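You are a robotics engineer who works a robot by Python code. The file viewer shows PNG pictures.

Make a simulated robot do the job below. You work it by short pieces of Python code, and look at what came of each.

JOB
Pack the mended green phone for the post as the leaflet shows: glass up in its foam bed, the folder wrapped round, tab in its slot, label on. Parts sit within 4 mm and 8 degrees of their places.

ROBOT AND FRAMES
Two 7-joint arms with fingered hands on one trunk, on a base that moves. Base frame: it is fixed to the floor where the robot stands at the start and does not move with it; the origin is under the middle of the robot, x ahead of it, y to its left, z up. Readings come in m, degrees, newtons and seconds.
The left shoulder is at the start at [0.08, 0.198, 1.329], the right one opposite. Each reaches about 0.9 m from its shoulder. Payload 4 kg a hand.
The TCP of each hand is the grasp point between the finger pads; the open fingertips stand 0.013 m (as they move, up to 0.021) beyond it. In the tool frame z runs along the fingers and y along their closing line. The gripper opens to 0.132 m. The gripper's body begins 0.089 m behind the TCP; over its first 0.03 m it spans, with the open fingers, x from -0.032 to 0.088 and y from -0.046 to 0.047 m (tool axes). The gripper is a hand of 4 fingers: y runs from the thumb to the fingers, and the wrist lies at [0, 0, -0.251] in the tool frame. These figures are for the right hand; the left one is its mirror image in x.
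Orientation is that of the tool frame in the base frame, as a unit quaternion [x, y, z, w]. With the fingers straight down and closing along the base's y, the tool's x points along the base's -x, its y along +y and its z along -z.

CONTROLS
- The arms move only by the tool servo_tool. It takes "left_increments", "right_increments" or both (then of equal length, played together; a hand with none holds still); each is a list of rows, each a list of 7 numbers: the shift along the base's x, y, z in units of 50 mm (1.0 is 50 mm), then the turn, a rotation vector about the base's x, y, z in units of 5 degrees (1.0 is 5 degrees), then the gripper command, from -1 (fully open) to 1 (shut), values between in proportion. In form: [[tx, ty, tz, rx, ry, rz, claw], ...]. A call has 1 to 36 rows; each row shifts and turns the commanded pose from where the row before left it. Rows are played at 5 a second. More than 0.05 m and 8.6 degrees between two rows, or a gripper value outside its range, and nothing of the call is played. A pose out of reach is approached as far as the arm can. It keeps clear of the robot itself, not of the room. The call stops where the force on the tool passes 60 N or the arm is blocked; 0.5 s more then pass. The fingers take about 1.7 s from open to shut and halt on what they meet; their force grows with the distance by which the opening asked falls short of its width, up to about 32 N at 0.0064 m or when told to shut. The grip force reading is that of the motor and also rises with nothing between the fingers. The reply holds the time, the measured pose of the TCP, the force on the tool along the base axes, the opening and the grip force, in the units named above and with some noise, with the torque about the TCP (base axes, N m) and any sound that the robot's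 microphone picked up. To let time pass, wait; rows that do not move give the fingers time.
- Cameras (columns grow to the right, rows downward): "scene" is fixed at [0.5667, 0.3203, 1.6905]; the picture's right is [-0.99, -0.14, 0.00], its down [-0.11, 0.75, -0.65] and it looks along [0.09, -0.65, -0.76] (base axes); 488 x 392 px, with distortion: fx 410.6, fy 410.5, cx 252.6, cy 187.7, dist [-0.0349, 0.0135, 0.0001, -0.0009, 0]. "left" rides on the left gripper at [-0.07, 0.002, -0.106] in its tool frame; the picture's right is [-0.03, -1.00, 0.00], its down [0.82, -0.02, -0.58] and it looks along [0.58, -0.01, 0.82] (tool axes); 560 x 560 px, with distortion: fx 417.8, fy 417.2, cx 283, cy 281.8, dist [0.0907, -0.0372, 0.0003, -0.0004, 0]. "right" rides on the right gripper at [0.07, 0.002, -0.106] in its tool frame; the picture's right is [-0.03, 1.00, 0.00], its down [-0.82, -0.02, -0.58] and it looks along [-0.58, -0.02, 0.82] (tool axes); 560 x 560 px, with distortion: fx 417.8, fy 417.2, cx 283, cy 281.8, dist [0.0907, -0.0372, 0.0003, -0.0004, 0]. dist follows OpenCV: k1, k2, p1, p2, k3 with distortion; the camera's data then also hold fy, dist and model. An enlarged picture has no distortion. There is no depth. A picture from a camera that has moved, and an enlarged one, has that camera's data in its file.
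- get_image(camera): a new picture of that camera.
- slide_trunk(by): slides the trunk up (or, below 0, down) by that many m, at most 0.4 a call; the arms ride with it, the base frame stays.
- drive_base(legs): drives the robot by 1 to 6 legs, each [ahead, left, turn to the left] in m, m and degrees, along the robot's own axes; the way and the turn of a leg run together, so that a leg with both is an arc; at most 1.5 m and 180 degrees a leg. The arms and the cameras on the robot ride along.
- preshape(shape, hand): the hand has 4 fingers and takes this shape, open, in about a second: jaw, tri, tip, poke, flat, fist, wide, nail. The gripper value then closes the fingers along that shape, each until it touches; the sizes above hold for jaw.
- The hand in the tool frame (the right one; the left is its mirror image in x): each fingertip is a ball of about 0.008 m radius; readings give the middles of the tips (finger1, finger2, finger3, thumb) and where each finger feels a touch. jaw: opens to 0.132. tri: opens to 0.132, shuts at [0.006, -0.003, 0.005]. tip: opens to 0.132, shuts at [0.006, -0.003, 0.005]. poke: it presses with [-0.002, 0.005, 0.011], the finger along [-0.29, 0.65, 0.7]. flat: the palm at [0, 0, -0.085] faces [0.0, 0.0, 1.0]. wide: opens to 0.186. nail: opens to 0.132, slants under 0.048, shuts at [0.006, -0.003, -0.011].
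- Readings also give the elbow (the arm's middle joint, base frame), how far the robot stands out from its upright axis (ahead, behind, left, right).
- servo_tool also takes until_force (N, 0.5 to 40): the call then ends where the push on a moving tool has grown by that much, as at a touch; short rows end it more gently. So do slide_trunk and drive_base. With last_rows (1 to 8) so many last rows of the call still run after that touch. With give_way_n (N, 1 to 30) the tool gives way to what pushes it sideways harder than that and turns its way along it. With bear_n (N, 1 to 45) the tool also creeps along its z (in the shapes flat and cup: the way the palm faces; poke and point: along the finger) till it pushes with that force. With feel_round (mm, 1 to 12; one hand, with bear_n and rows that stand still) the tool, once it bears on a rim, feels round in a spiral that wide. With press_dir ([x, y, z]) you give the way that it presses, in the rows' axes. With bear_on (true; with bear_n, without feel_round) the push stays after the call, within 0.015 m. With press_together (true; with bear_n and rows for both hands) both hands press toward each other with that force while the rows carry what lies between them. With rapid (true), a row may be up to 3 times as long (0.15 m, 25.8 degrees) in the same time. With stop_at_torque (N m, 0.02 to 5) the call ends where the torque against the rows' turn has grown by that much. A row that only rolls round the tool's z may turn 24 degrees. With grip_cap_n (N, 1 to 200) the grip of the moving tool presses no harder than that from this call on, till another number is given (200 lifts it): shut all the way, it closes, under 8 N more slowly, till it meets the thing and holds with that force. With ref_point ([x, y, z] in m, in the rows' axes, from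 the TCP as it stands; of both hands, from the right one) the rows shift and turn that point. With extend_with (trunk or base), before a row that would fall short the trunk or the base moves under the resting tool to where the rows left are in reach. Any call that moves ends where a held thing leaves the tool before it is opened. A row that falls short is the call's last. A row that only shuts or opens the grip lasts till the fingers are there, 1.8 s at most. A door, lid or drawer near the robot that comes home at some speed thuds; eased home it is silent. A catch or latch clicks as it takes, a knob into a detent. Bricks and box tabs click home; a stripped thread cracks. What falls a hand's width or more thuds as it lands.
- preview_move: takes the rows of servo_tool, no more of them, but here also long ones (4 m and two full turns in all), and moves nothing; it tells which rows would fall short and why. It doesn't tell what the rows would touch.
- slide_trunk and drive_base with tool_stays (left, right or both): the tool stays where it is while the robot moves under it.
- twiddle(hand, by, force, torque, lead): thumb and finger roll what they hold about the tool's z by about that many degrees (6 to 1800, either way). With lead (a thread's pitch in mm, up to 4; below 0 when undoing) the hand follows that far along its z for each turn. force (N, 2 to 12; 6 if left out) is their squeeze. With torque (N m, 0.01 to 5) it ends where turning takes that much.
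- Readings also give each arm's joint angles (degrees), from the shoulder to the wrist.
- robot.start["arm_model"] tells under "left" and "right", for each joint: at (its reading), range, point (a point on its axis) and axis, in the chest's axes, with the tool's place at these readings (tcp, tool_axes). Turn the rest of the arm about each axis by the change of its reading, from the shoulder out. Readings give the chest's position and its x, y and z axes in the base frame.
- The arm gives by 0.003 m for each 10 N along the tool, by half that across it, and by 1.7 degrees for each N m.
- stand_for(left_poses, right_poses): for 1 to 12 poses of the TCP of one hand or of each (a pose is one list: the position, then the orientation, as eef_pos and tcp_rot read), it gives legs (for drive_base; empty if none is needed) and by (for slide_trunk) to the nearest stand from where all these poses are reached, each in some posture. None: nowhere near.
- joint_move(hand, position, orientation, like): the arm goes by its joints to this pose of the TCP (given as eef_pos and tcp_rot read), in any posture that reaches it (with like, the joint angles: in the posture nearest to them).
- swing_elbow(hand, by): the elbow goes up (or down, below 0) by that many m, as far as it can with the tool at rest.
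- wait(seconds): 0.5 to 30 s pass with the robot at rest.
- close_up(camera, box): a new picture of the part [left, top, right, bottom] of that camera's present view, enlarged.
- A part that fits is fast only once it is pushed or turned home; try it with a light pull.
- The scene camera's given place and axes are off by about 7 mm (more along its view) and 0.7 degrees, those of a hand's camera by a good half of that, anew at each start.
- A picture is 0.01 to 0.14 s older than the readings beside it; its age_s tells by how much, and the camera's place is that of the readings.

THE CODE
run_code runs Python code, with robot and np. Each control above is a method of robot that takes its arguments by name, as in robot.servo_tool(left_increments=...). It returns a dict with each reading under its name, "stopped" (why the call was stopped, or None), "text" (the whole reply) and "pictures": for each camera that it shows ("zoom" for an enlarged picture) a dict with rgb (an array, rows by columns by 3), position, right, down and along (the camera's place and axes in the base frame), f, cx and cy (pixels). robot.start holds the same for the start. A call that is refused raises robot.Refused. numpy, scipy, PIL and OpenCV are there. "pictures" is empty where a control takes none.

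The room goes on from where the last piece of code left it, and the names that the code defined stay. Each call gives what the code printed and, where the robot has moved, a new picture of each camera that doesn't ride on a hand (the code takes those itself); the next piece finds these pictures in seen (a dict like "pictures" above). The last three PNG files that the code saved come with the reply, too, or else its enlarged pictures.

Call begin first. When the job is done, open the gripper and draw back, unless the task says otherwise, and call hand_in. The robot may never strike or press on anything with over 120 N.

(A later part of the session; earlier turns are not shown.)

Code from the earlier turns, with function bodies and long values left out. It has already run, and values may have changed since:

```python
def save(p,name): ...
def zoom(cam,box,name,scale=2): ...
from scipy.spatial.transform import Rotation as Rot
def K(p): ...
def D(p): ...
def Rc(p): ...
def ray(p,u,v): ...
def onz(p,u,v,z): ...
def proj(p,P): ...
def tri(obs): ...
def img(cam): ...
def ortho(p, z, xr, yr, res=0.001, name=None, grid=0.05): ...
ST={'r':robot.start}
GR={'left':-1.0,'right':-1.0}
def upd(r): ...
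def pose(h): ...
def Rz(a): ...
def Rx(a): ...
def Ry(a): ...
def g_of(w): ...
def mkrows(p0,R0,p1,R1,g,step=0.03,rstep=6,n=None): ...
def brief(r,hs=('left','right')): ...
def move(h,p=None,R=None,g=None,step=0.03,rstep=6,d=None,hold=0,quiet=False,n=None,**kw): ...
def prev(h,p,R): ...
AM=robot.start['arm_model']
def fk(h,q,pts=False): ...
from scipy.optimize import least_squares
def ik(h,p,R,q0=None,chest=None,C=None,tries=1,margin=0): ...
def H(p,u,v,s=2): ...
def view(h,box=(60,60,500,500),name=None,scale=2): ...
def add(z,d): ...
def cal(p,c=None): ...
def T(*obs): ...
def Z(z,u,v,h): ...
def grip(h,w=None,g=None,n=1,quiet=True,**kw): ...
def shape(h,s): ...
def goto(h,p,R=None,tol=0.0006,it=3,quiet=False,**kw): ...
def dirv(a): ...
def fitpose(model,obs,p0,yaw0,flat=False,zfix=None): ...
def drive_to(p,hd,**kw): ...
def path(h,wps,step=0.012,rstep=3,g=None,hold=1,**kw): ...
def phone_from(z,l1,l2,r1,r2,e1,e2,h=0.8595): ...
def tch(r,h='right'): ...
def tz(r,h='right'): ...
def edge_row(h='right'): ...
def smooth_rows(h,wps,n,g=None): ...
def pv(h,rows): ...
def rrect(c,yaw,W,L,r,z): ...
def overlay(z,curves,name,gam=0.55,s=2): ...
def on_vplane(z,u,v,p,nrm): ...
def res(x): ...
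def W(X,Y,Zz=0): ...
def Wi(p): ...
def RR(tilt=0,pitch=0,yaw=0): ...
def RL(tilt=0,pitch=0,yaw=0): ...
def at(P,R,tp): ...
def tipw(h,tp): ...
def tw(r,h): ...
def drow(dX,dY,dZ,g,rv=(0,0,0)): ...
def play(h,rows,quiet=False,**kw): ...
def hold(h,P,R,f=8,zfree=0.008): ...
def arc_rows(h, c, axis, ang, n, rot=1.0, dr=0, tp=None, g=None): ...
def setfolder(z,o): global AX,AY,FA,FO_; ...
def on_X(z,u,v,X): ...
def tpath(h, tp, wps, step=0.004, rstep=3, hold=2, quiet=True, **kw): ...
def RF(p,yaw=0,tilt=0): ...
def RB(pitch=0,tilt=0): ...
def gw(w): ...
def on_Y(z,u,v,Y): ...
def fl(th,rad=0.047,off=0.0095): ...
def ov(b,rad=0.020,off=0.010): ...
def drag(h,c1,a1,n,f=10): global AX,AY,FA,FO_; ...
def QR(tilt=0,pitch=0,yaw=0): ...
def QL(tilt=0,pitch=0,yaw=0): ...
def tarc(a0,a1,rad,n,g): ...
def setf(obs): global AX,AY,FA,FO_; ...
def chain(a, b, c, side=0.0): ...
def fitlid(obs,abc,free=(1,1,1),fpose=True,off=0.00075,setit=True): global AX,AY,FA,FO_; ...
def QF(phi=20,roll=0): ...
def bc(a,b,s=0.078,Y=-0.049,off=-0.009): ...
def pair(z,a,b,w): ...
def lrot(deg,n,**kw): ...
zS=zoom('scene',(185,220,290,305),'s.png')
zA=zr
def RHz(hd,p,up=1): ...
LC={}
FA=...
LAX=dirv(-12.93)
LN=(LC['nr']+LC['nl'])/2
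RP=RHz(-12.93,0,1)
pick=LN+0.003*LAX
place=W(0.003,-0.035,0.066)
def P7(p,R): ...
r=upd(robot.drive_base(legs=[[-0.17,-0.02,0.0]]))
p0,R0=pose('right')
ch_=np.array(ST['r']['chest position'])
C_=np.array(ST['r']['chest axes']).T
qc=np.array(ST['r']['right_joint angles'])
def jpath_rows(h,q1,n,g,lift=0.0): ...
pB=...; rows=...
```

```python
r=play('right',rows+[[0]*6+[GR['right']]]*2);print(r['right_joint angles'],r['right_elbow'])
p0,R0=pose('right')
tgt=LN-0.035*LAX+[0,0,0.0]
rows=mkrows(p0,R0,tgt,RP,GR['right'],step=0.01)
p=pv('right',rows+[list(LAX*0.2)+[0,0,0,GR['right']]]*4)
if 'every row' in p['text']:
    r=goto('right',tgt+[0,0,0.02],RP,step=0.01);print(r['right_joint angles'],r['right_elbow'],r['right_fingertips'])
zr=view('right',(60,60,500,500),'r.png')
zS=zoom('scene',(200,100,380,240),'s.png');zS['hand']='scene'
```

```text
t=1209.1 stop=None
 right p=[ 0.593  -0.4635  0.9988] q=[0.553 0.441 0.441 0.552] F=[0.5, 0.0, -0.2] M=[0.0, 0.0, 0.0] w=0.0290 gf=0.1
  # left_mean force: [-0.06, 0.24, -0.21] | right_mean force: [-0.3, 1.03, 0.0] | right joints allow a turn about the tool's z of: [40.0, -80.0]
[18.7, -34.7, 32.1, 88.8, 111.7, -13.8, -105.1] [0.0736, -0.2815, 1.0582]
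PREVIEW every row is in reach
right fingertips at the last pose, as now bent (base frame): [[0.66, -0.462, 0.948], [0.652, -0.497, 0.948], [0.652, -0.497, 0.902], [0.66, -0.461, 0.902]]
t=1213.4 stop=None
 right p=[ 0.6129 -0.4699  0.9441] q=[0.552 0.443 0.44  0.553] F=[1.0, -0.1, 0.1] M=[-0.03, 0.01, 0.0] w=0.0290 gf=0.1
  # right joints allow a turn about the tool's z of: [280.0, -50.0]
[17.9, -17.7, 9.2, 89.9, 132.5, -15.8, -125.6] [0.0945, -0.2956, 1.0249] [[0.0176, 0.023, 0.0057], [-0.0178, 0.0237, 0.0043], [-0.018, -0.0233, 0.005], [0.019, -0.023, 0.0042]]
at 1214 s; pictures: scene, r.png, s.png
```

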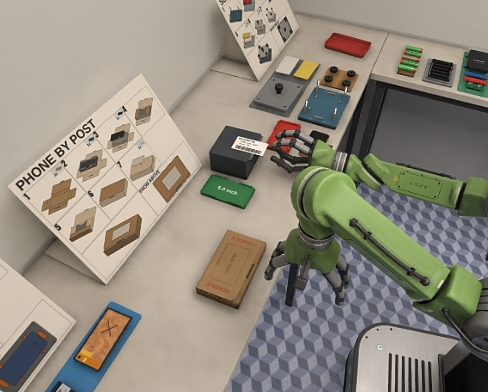

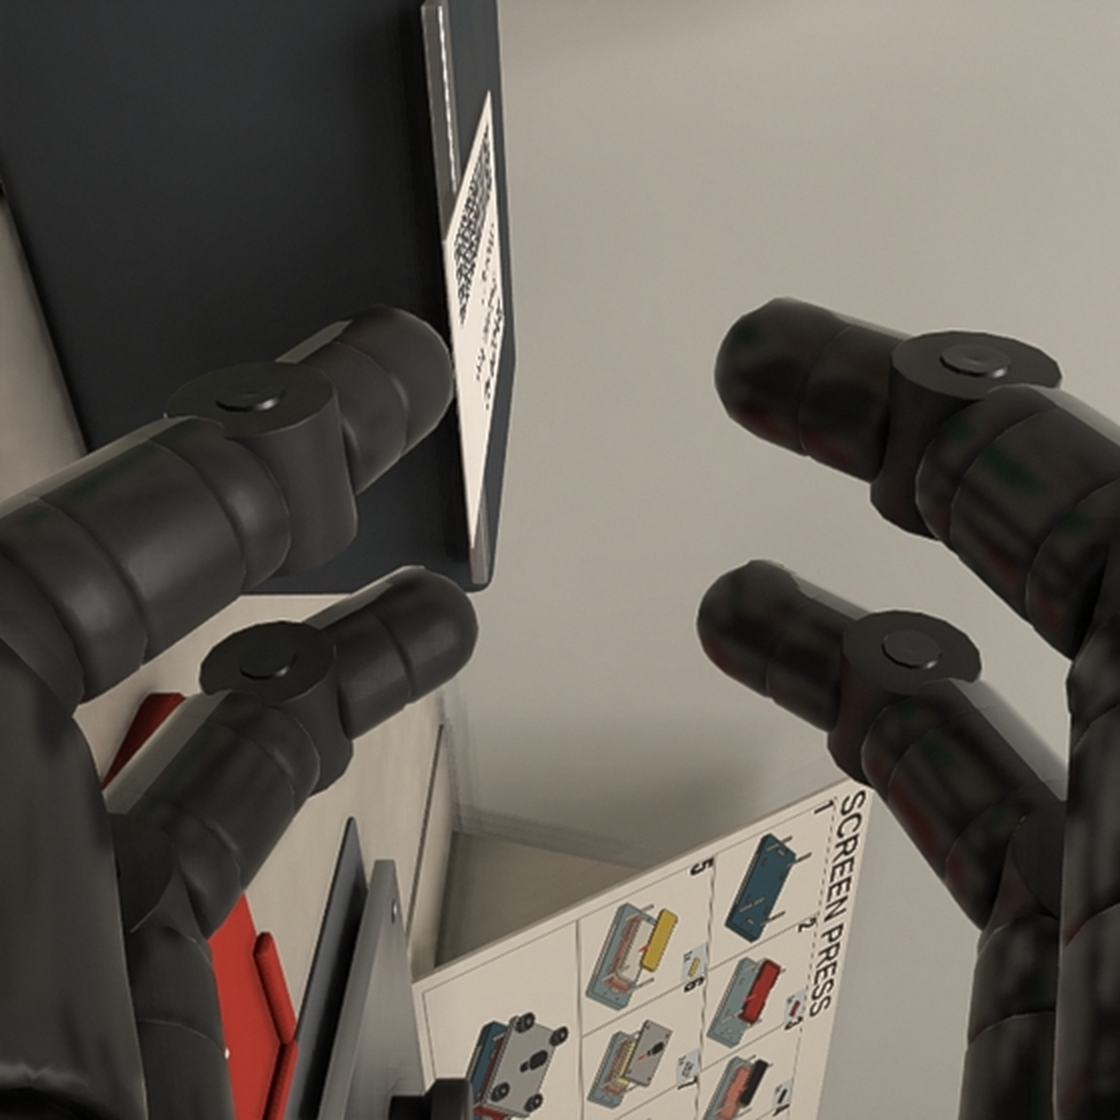

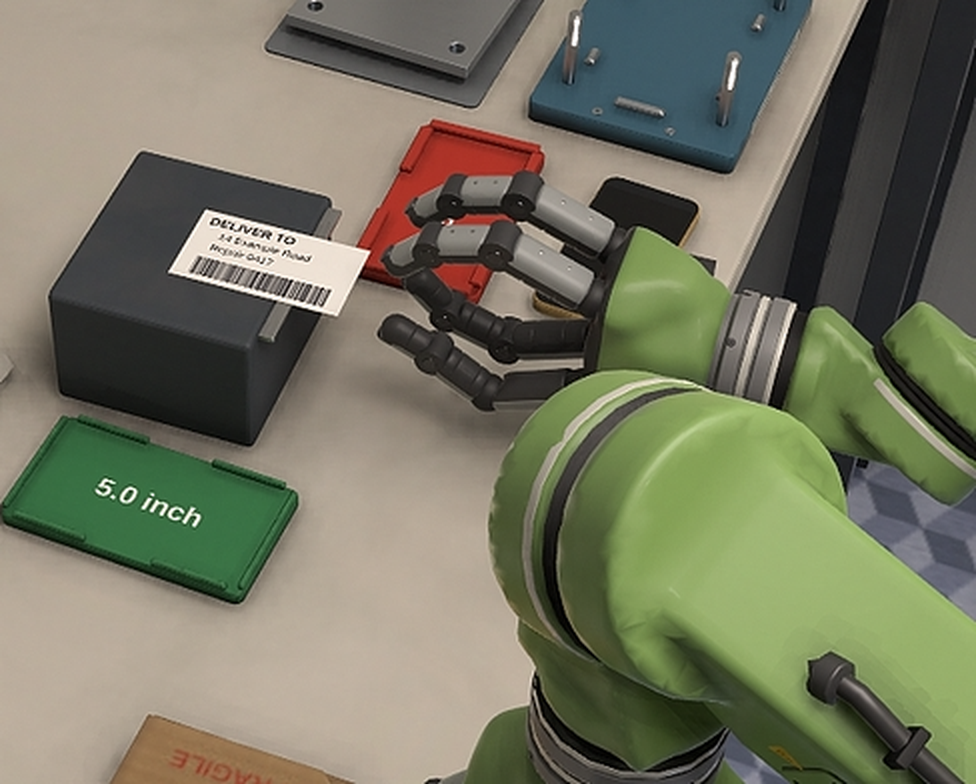

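```python
for k in ('nl','nr','fl','fr'): print(k,(proj(cal(zr),LC[k])[0]+0.5)*2-0.5)
for k,uv in (('nl',(446,241)),('nr',(474,545)),('fl',(490,91))):
    t=T((zr,*uv),(zA,*{'nr':(390,56),'nl':(762,46),'fl':(714,500)}[k]));print(k,t,t[0]-LC[k])
p0,R0=pose('right')
for nm,uv in (('DIP low',(248,396)),('DIP up',(975,358))):
    c,uu,vv=H(cal(zr),*uv);P=on_vplane(zr,*uv,p0+R0.apply([0.028,0,0]),R0.apply([1,0,0]));print(nm,R0.inv().apply(P-p0))
r=grip('right',0.02,n=2)
r=goto('right',LN-0.02*LAX,RP,step=0.004,until_force=3);print(r['right_joint angles'],r['right_fingertips'])
zr=view('right',(140,100,440,400),'r.png')
```

```text
nl [441.539  227.3038]
nr [464.7178 536.1561]
fl [483.7218  83.5332]
fr [496.2567 317.9441]
nl (array([ 0.6517, -0.454 ,  0.9258]), [0.0008, 0.0008]) [-0.0012 -0.0005  0.0008]
nr (array([ 0.6406, -0.5023,  0.9258]), [0.0006, 0.0006]) [-0.0013  0.0002  0.0017]
fl (array([ 0.7388, -0.4739,  0.9262]), [0.0004, 0.0004]) [-0.002  -0.0002  0.0015]
DIP low [ 0.028  -0.0314 -0.0202]
DIP up [ 0.028   0.0362 -0.016 ]
t=1218.1 stop=None
 right p=[ 0.6286 -0.474   0.9247] q=[0.553 0.438 0.44  0.556] F=[-0.5, -0.5, 0.7] M=[-0.02, -0.02, 0.01] w=0.0200 gf=0.0
  # right joints allow a turn about the tool's z of: [320.0, -30.0]
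[17.3, -11.2, 3.2, 86.3, 145.2, -17.7, -137.3] [[0.0181, 0.018, 0.0048], [-0.0179, 0.0178, 0.0053], [-0.018, -0.0166, 0.0053], [0.0184, -0.018, 0.0047]]
at 1219 s; pictures: scene, r.png
```

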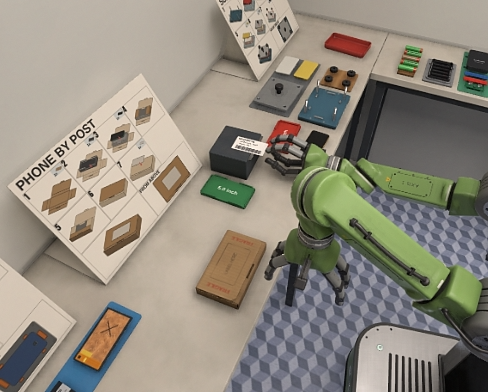

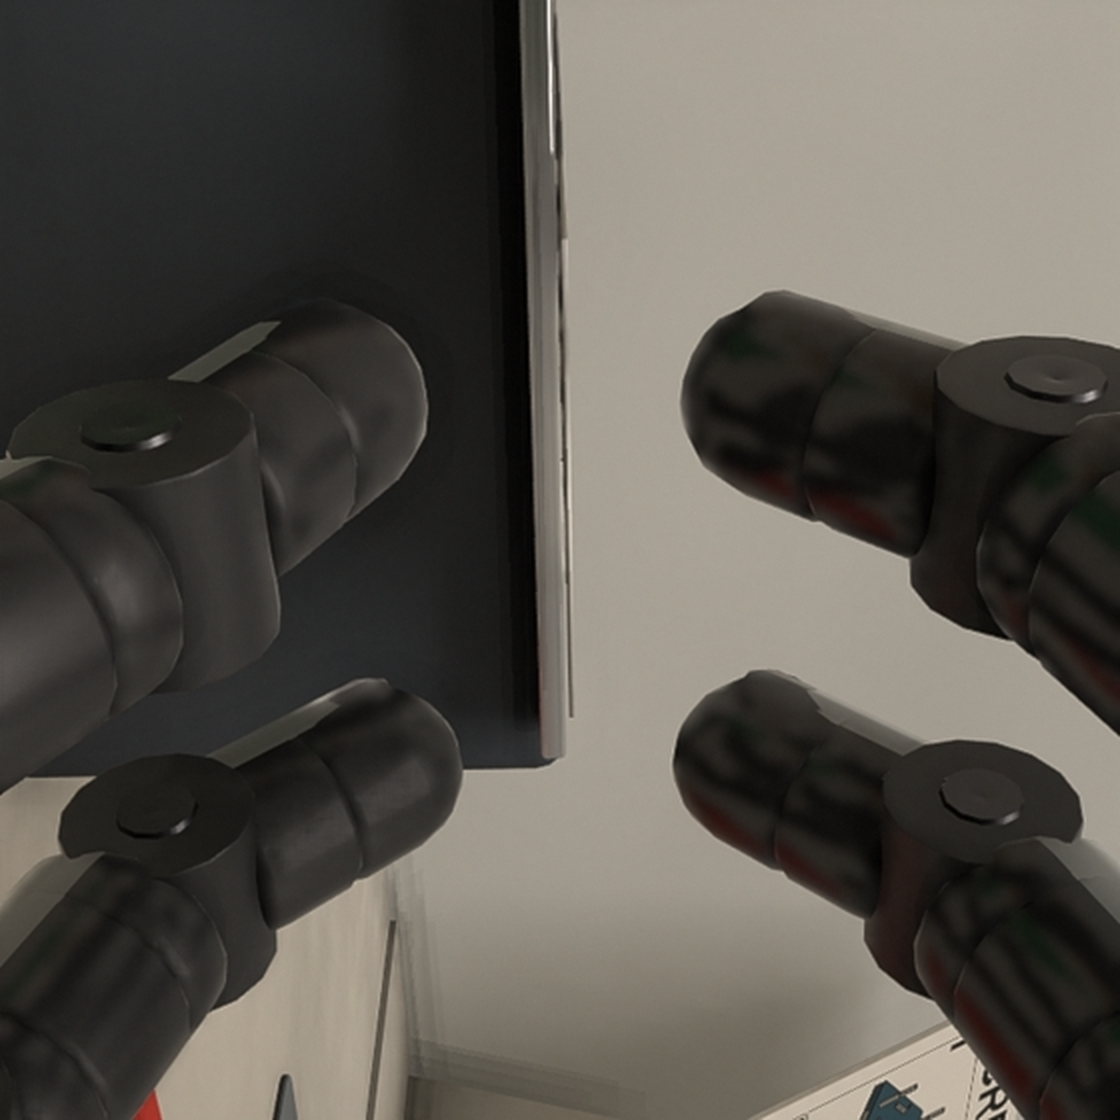

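```python
r=goto('right',LN+0.0012*LAX+[0,0,0.0006],RP,step=0.003,until_force=2.5);print(r['right_joint angles'])
zr0=view('right',(140,100,440,400),'r0.png')
rows=[[0]*6+[g_of(w)] for w in (0.016,0.012,0.008,0.005,0.002,0.0,0.0,0.0)]
r=play('right',rows,grip_cap_n=6);tch(r)
zr=view('right',(140,100,440,400),'r.png')
zS=zoom('scene',(210,120,310,190),'s.png');zS['hand']='scene'
```

```text
t=1221.9 stop=None
 right p=[ 0.6463 -0.477   0.924 ] q=[0.551 0.443 0.439 0.555] F=[-0.1, 0.5, 0.7] M=[0.01, 0.03, 0.02] w=0.0200 gf=0.2
  # right joints allow a turn about the tool's z of: [320.0, -30.0]
[16.7, -7.8, 2.6, 83.6, 145.3, -17.4, -137.9]
t=1225.2 stop=None
 right p=[ 0.6474 -0.4757  0.9246] q=[0.551 0.442 0.44  0.555] F=[-0.4, -0.2, 2.7] M=[0.01, -0.01, -0.03] w=0.0000 gf=6.3
  # left_mean force: [0.07, 0.1, 0.15] | right_mean force: [-0.11, 0.0, 0.45] | right_touch: [[0.0179, 0.0014, 0.0039], [-0.0187, 0.001, 0.005], [-0.0185, 0.0001, 0.0052], [0.0181, -0.0002, 0.0052]] | right joints allow a turn about the tool's z of: [320.0, -30.0]
   w 0.0 gf 6.3 touch [[0.0179, 0.0014, 0.0039], [-0.0187, 0.001, 0.005], [-0.0185, 0.0001, 0.0052], [0.0181, -0.0002, 0.0052]] tips [[0.0177, 0.0067, 0.0052], [-0.0172, 0.0059, 0.0057], [-0.0182, -0.0063, 0.0053], [0.0173, -0.0056, 0.0052]]
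at 1226 s; pictures: scene, r0.png, r.png, s.png
```

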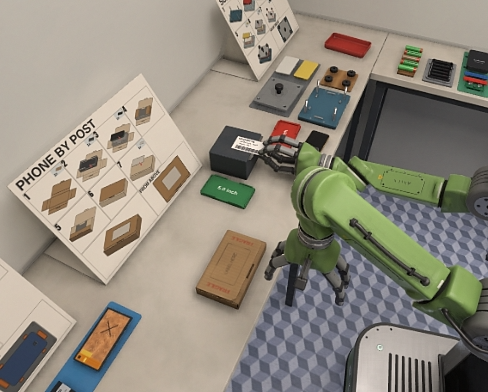

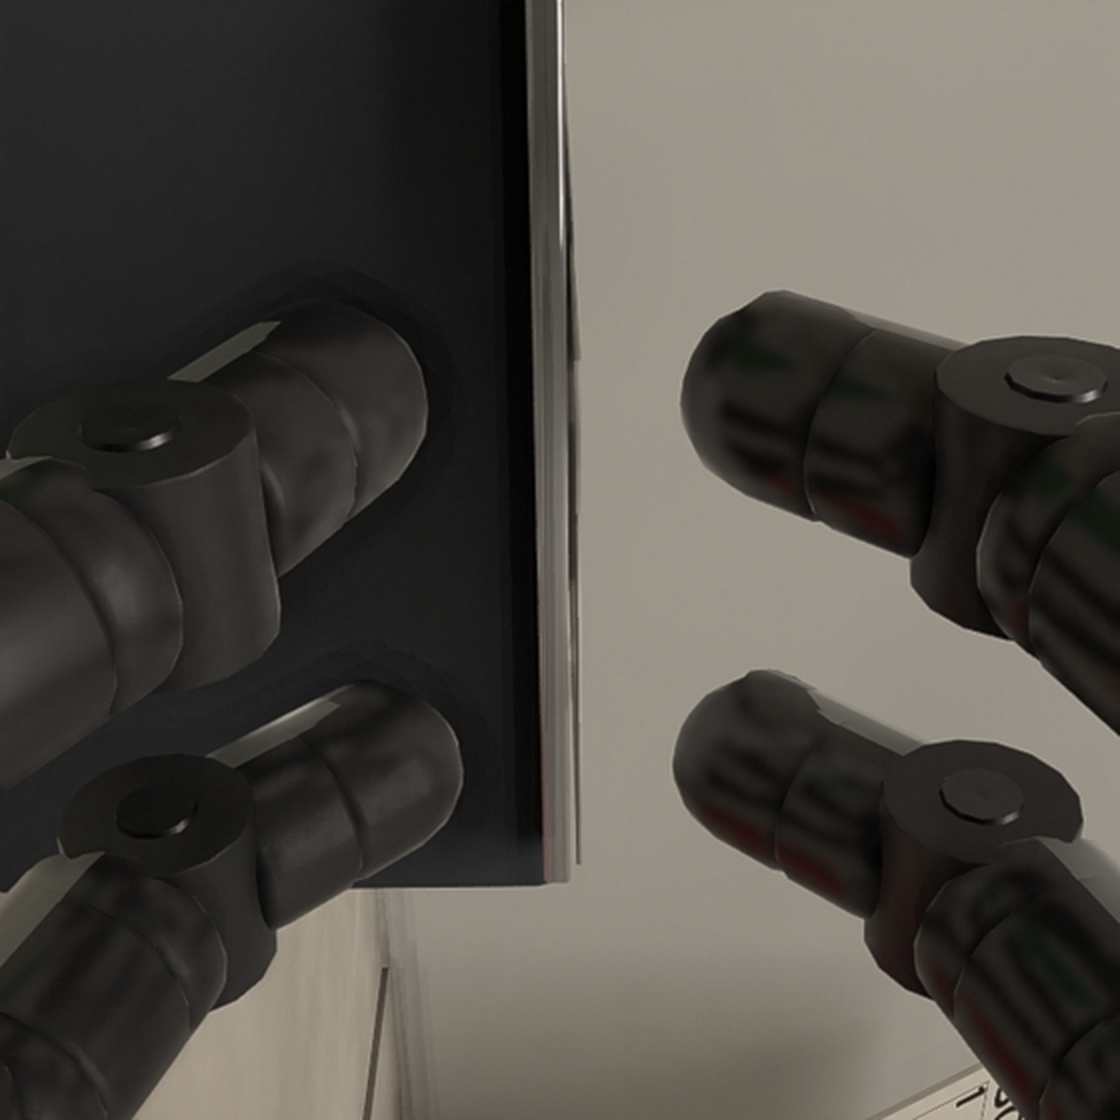

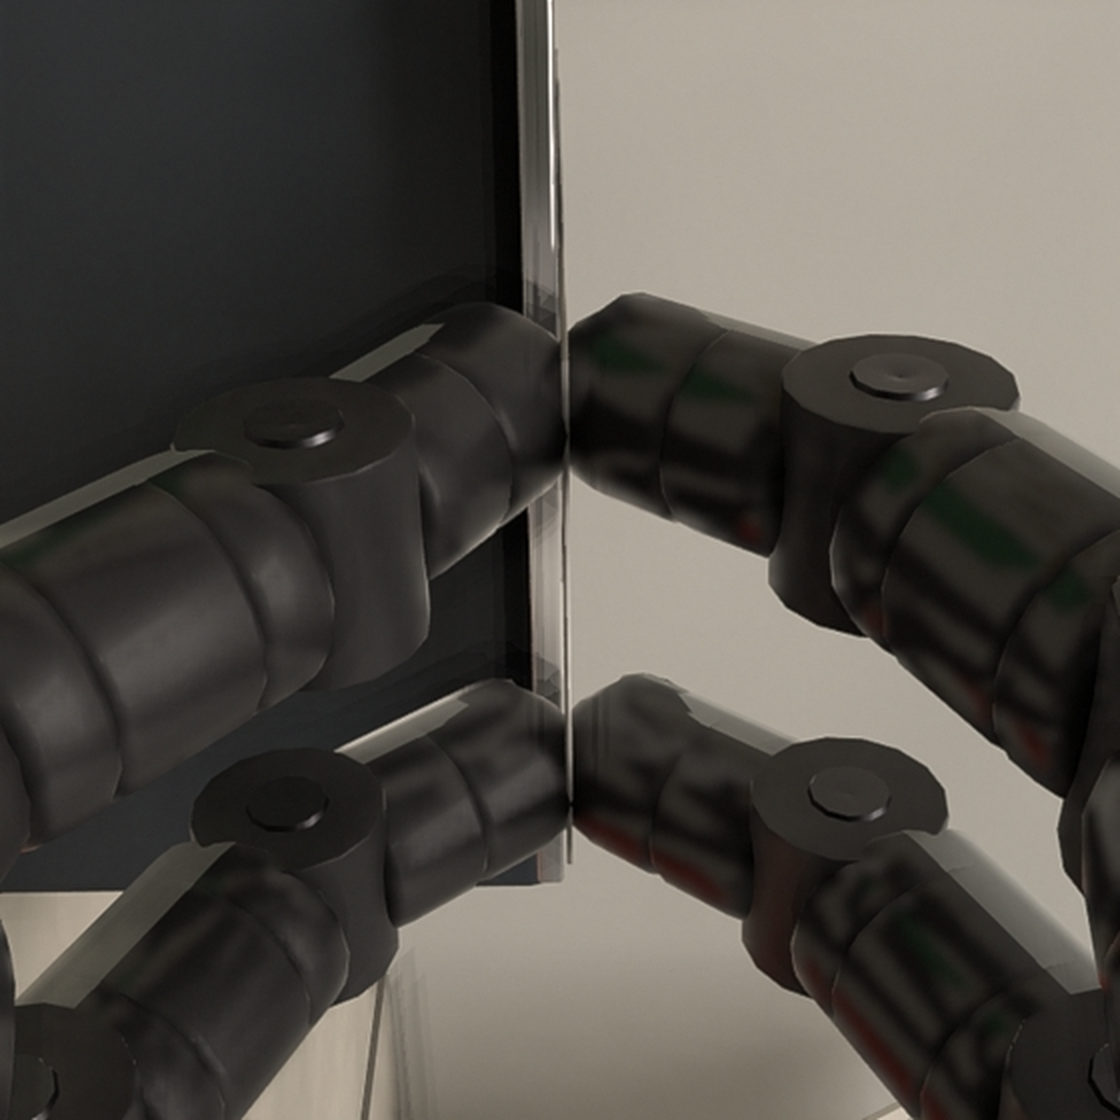

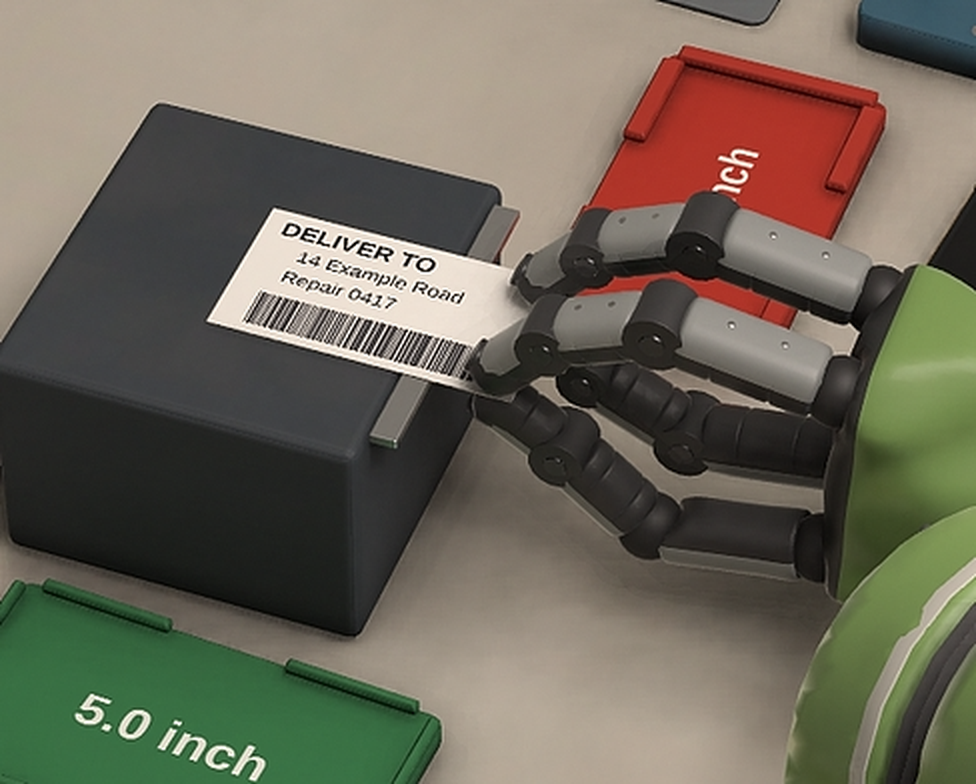

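```python
pk,Rk=pose('right');LT={k:Rk.inv().apply(LC[k]+[-0.001,0,0.0005]-pk) for k in ('nr','nl','fl','fr')};print(LT)
g=GR['right']
for i in range(3):
    r=play('right',[list(-LAX*0.0007/0.05+np.array([0,0,0.001/0.05]))+[0,0,0,g]]*3+[[0]*6+[g]]*2,quiet=True,until_force=6)
    print(r['right_eef_pos'],r.get('right_mean force'),r['right_grip_force'],r['stopped'],[l for l in r['text'].split('\n') if 'heard' in l or 'touch' in l])
    if r['stopped']: break
zr=view('right',(140,40,440,400),'r.png')
zS=zoom('scene',(210,120,310,190),'s.png');zS['hand']='scene'
```

```text
{'nr': array([-0.0276, -0.    , -0.0004]), 'nl': array([ 0.0227,  0.001 , -0.0006]), 'fl': array([0.0225, 0.0007, 0.0896]), 'fr': array([-0.0277, -0.0002,  0.0897])}
[0.6438, -0.4761, 0.9262] [0.13, -0.34, -0.24] 6.3 None ['right_touch: [[0.0183, 0.0002, 0.0051], [-0.0183, 0.001, 0.0052], [-0.0178, 0.0004, 0.0049], [0.0179, -0.0001, 0.0043]]']
[0.6422, -0.4766, 0.9299] [-0.55, -0.18, 0.12] 5.8 None ['right_touch: [[0.0185, 0.0014, 0.0046], [-0.018, 0.0005, 0.005], [-0.0178, -0.0003, 0.0052], [0.018, -0.0001, 0.0051]]']
[0.6408, -0.4757, 0.9318] [0.09, 0.1, 0.33] 5.8 None ['right_touch: [[0.0184, 0.0011, 0.0049], [-0.0177, 0.0009, 0.005], [-0.018, 0.0001, 0.0051], [0.0174, -0.0005, 0.0059]]']
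at 1230 s; pictures: scene, r.png, s.png
```

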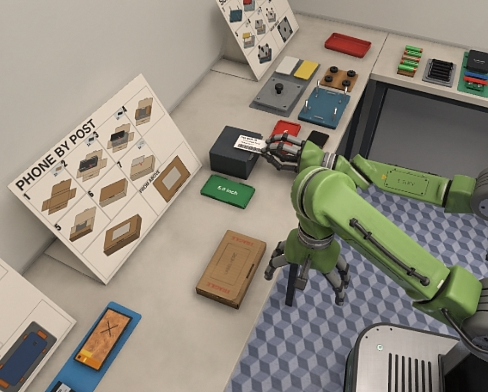

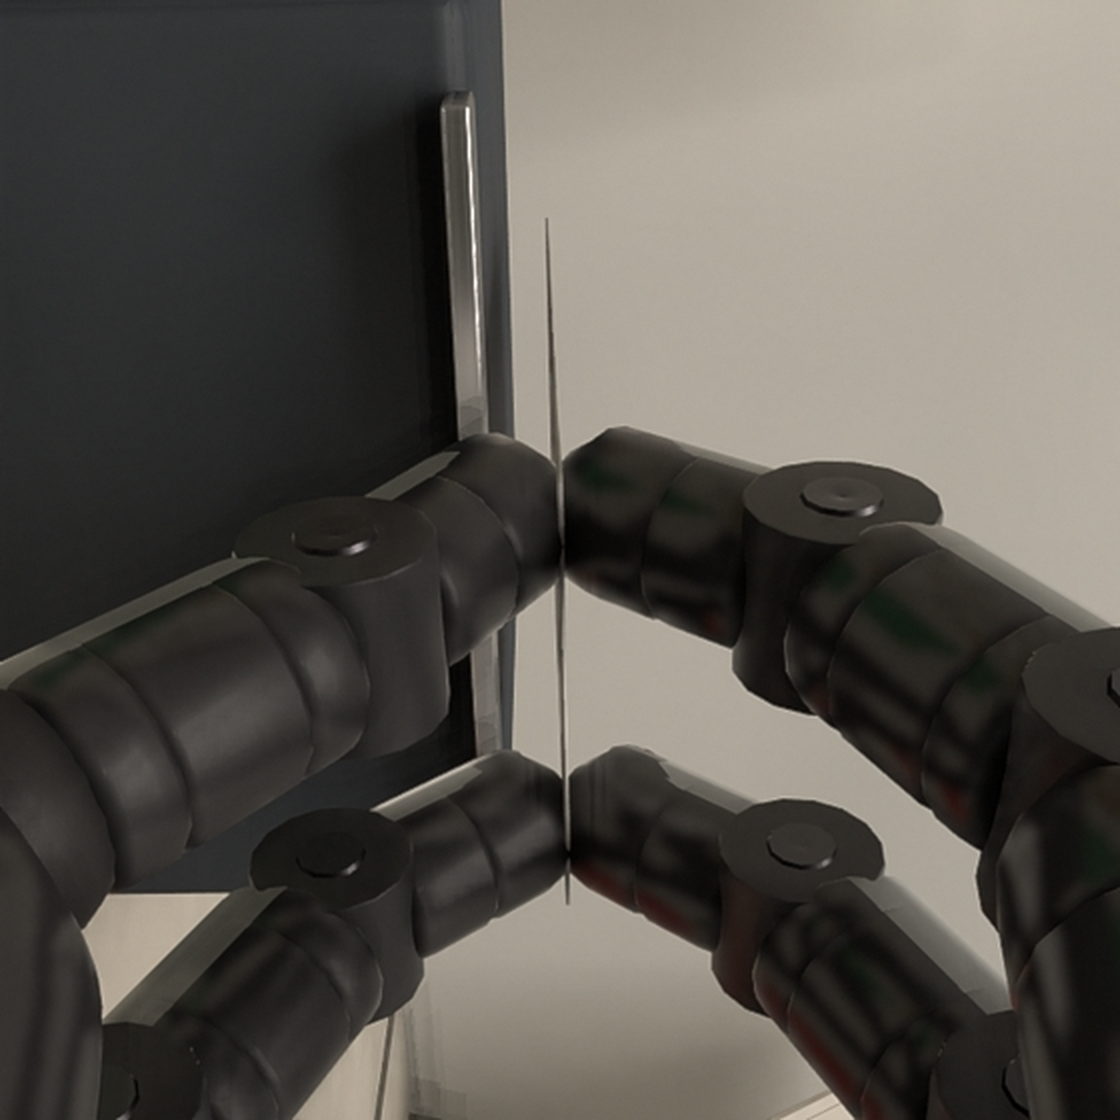

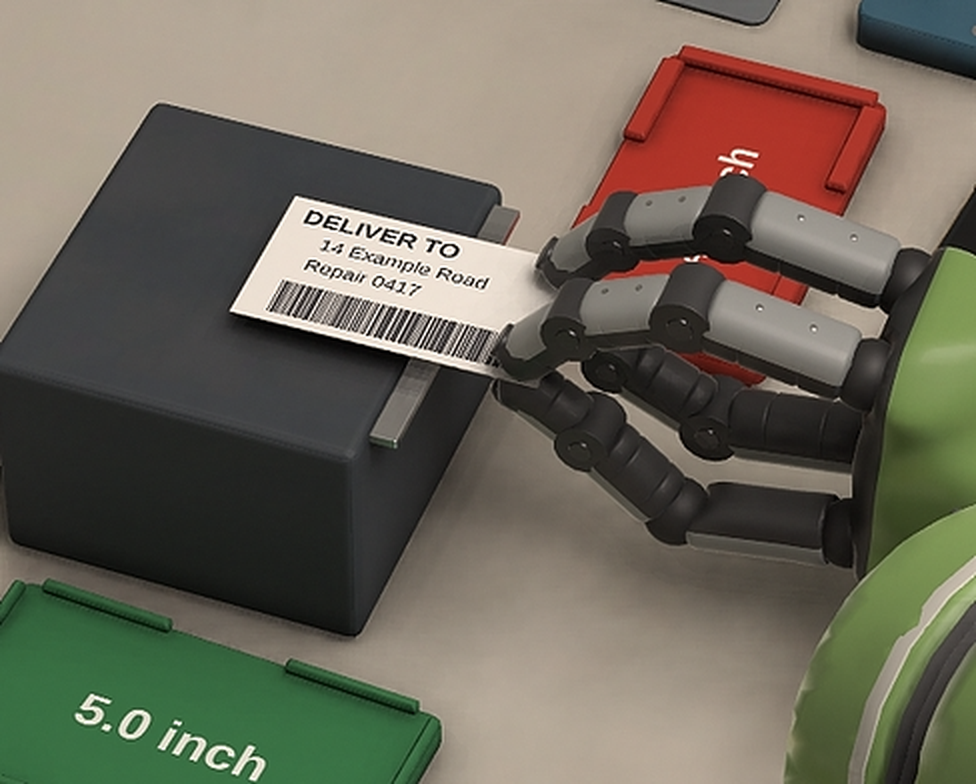

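```python
g=GR['right']
rows=smooth_rows('right',[(np.array([0.632,-0.462,0.955]),RHz(-9,2,1)),(np.array([0.63,-0.40,0.98]),RHz(12,6,1)),(np.array([0.63,-0.32,0.985]),RHz(35,12,1))],26)
p=pv('right',rows)
if 'every row' in p['text']:
    r=play('right',rows+[[0]*6+[g]]*2);print(r['right_joint angles'])
    if not r['stopped']:
        r=upd(robot.drive_base(legs=[[0.16,0.02,0.0]],tool_stays='right'));brief(r);print(r['robot x, y, heading'],r['chest position'],r['right_joint angles'],r['right_elbow'])
zr=view('right',(140,40,440,400),'r.png')
```

```text
PREVIEW every row is in reach
right fingertips at the last pose, as now bent (base frame): [[0.624, -0.302, 0.991], [0.644, -0.331, 0.991], [0.642, -0.333, 0.979], [0.622, -0.303, 0.979]]
t=1235.5 stop=None
 right p=[ 0.6295 -0.3208  0.9858] q=[0.359 0.688 0.56  0.29 ] F=[0.4, 0.9, 0.2] M=[0.02, -0.01, -0.01] w=0.0000 gf=6.3
  # left_mean force: [-0.33, -0.05, -0.18] | right_mean force: [-0.1, -0.37, 0.11] | right_touch: [[0.0187, 0.0007, 0.0052], [-0.0184, 0.0003, 0.0053], [-0.0175, 0.0005, 0.005], [0.0177, 0.0, 0.0043]] | right joints allow a turn about the tool's z of: [250.0, -120.0]
[21.4, -22.1, 40.2, 75.1, 96.0, -74.5, -59.4]
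t=1238.0 stop=None
 left p=[ 0.6221 -0.0683  0.9808] q=[-0.615  0.789 -0.003 -0.001] F=[1.6, -0.3, -0.6] M=[0.05, 0.01, -0.02] w=0.1213 gf=0.0
 right p=[ 0.6274 -0.3204  0.9866] q=[0.36  0.688 0.558 0.291] F=[-0.3, -0.4, -0.6] M=[0.01, 0.0, -0.03] w=0.0000 gf=5.8
  # right_touch: [[0.018, 0.001, 0.0046], [-0.0187, 0.001, 0.0042], [-0.0185, 0.0002, 0.0051], [0.0185, 0.0, 0.0049]] | cut short: leg 1
[0.1712, -0.1077, -5.9] [0.1753, -0.1044, 1.3612] [32.9, -38.9, 41.8, 88.9, 103.0, -88.1, -58.8] [0.1841, -0.2705, 1.0631]
at 1239 s; pictures: scene, r.png
```

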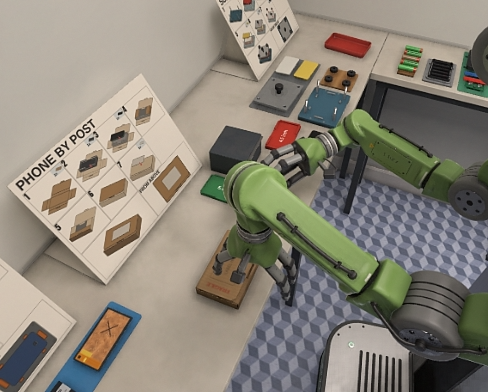

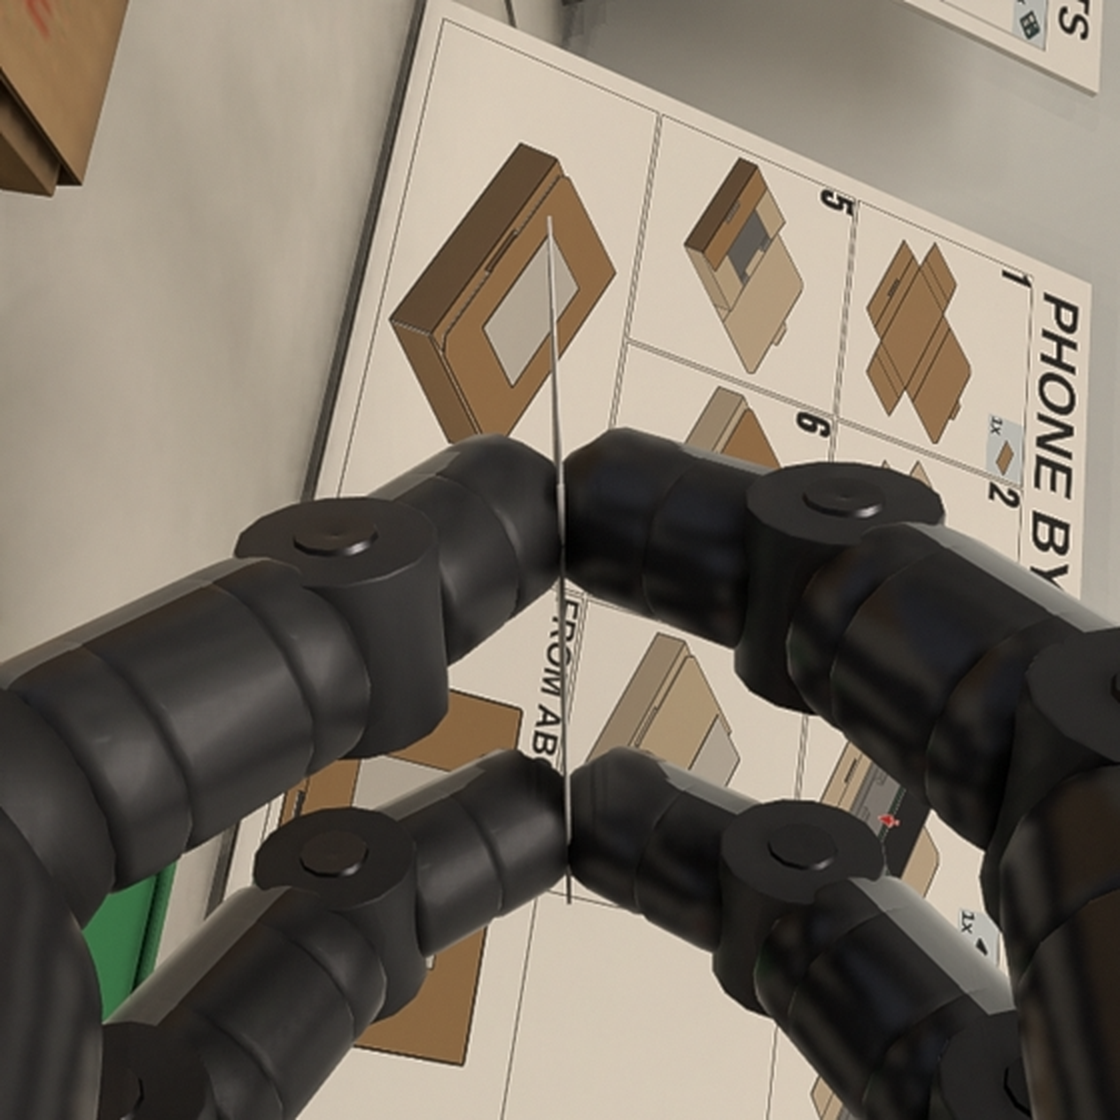

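```python
TF=np.array([-0.0026,0.0002,0.0897])
RPl=RHz(FA+90,25,1)
r=move('left',W(0.003,0.085,0.115),QL(0),hold=1)
g=GR['right']
ptop=at(W(0.003,0.045,0.055),RPl,TF)
rows=smooth_rows('right',[(np.array([0.655,-0.25,0.975]),RHz(58,19,1)),(ptop,RPl)],26)
p=pv('right',rows+[[0,0,-0.55,0,0,0,g]]+[list(RPl.apply([0,0,-0.03])/0.05)+[0,0,0,g]])
if 'every row' in p['text']:
    r=play('right',rows+[[0]*6+[g]]*2);print(r['right_joint angles'],r['right_elbow'])
zl=view('left',(80,60,480,460),'l.png')
zr=view('right',(0,0,400,400),'r.png')
```

```text
t=1239.8 stop=None
 left p=[ 0.7057 -0.0656  0.9665] q=[-0.618  0.786 -0.001  0.001] F=[0.6, 0.1, 0.0] M=[0.04, 0.01, -0.05] w=0.1214 gf=0.0
  # right_touch: [[0.0172, 0.0014, 0.0057], [-0.0178, 0.001, 0.005], [-0.0184, -0.0004, 0.004], [0.0191, -0.0002, 0.0048]] | left joints allow a turn about the tool's z of: [130.0, -240.0]
PREVIEW every row is in reach
right fingertips at the last pose, as now bent (base frame): [[0.653, -0.196, 0.934], [0.688, -0.205, 0.933], [0.687, -0.21, 0.924], [0.652, -0.201, 0.922]]
t=1245.5 stop=None
 right p=[ 0.6751 -0.1815  0.9452] q=[0.103 0.836 0.535 0.066] F=[-0.1, 0.1, -0.3] M=[0.0, -0.03, 0.0] w=0.0000 gf=5.8
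  # left_mean force: [-0.23, -0.13, -0.08] | right_mean force: [-0.02, 0.0, -0.07] | right_touch: [[0.0181, 0.0008, 0.005], [-0.0174, 0.0012, 0.0052], [-0.0181, -0.0004, 0.0038], [0.0183, 0.0003, 0.0052]] | right joints allow a turn about the tool's z of: [240.0, -130.0]
[8.1, -9.1, 39.8, 63.5, 101.4, -111.4, -49.9] [0.3181, -0.3295, 1.0631]
at 1247 s; pictures: scene, l.png, r.png
```

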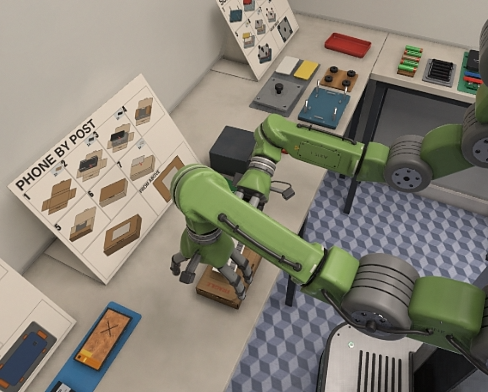

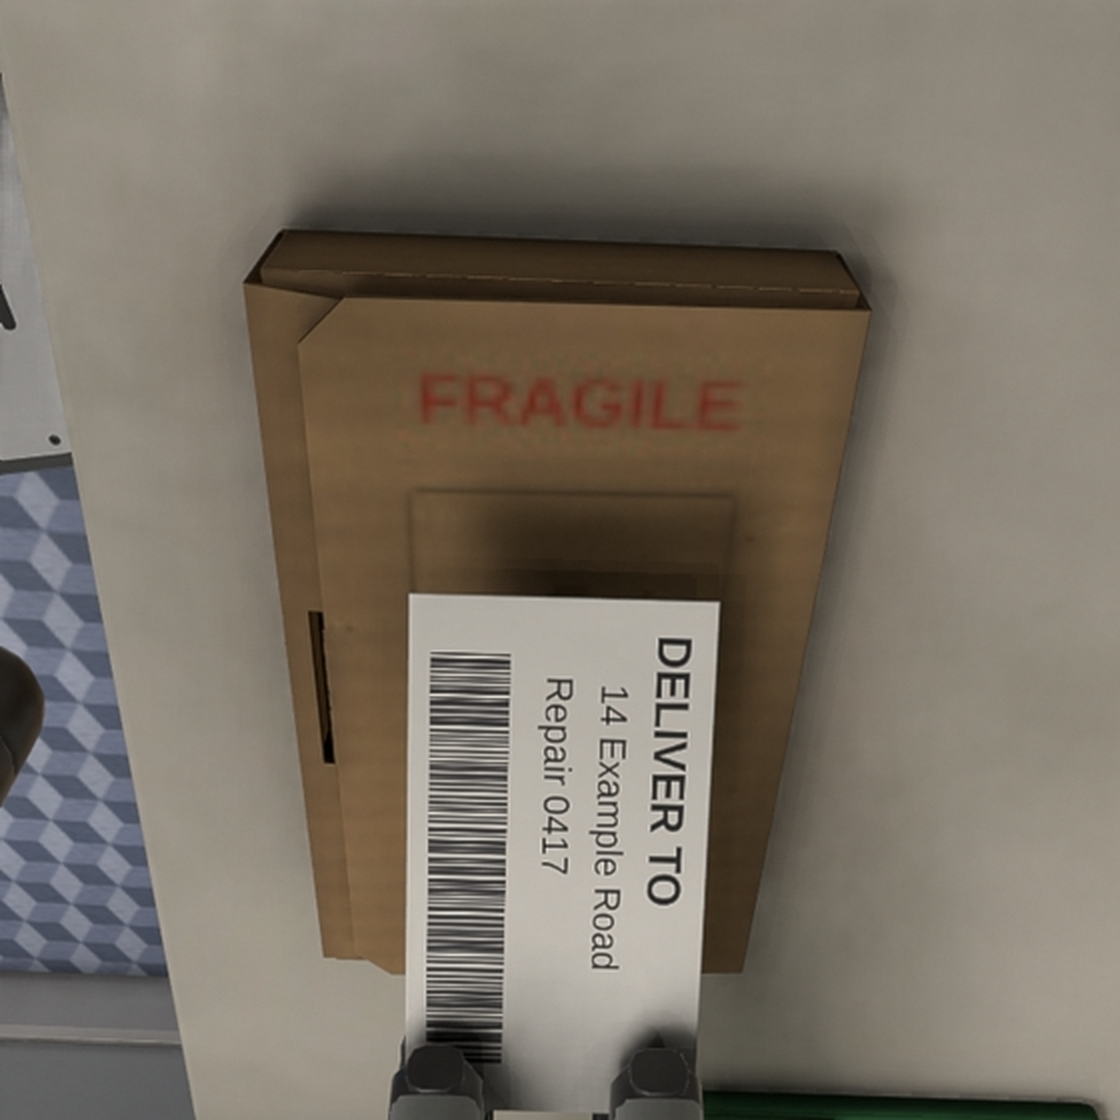

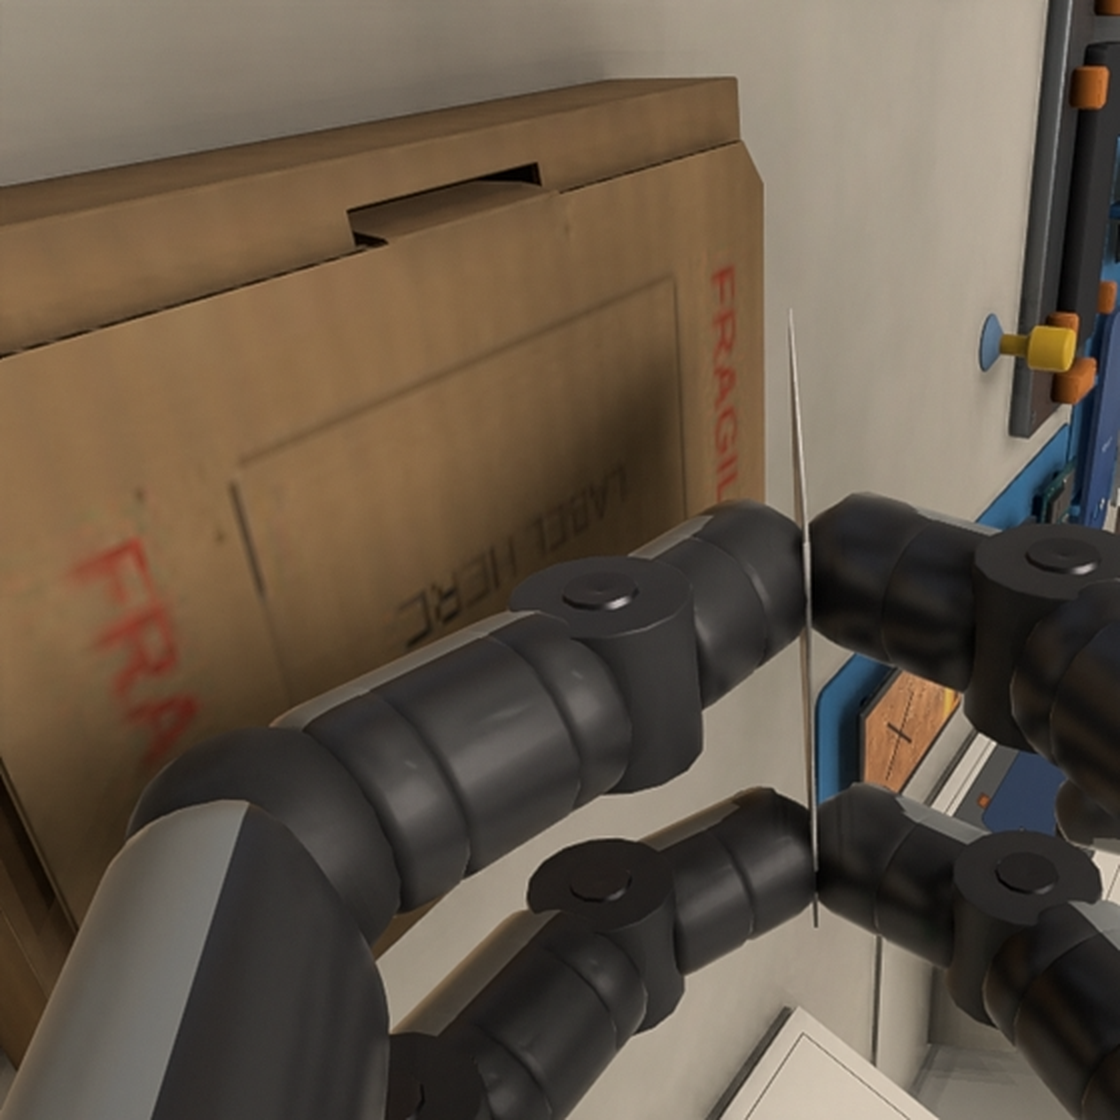

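```python
t=T((zl,410,491),(zr,674,277));print('frame corner',Wi(t[0]),t[1])
t=T((zl,410,593),(zr,791,310));print('label corner',Wi(t[0]),t[1])
print('frame',Wi(Z(zl,410,491,0.8515+0.0305)),Wi(Z(zl,736,496,0.8515+0.0295)))
def pairX(z,a,b,w):
    def f(x):
        o=[]
        for (u,v),s in ((a,-1),(b,1)):
            c,uu,vv=H(cal(z),u,v);o+=list(proj(c,W(x[0]+s*w/2,x[1]+s*x[3],x[2]))[0]-[uu,vv])
        return o
    return least_squares(f,[0,0.045,0.03,0],x_scale=0.001).x*1000
print('label far edge',pairX(zl,(410,593),(720,602),0.0502),'model',tipw('right',TF))
r=tpath('right',TF,[((0.003,0.045,0.037),RPl)],step=0.003,until_force=2.5,hold=3);print(tipw('right',TF),r['stopped'])
zl=view('left',(160,140,400,380),'l.png')
zr=view('right',(0,0,400,400),'r.png')
```

```text
frame corner [-0.0249  0.0497  0.0305] [0.0006, 0.0006]
label corner [-0.0228  0.0444  0.0543] [0.0006, 0.0006]
frame [-0.0255  0.0498  0.0305] [0.0317 0.0501 0.0295]
label far edge [ 1.6911 44.086  53.725  -0.098 ] model [0.0037 0.046  0.0563]
  tips [[-16.5, -28.3, 78.3], [19.0, -27.1, 78.1], [20.0, -32.1, 68.5], [-15.5, -32.5, 67.9]]
  touch [[-16.3, -29.6, 72.6], [19.8, -29.4, 74.3], [20.1, -30.4, 73.2], [-16.4, -30.4, 72.6]] F [0.16, 0.16, 0.28]
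[0.0044 0.0464 0.0371] None
at 1250 s; pictures: scene, l.png, r.png
```

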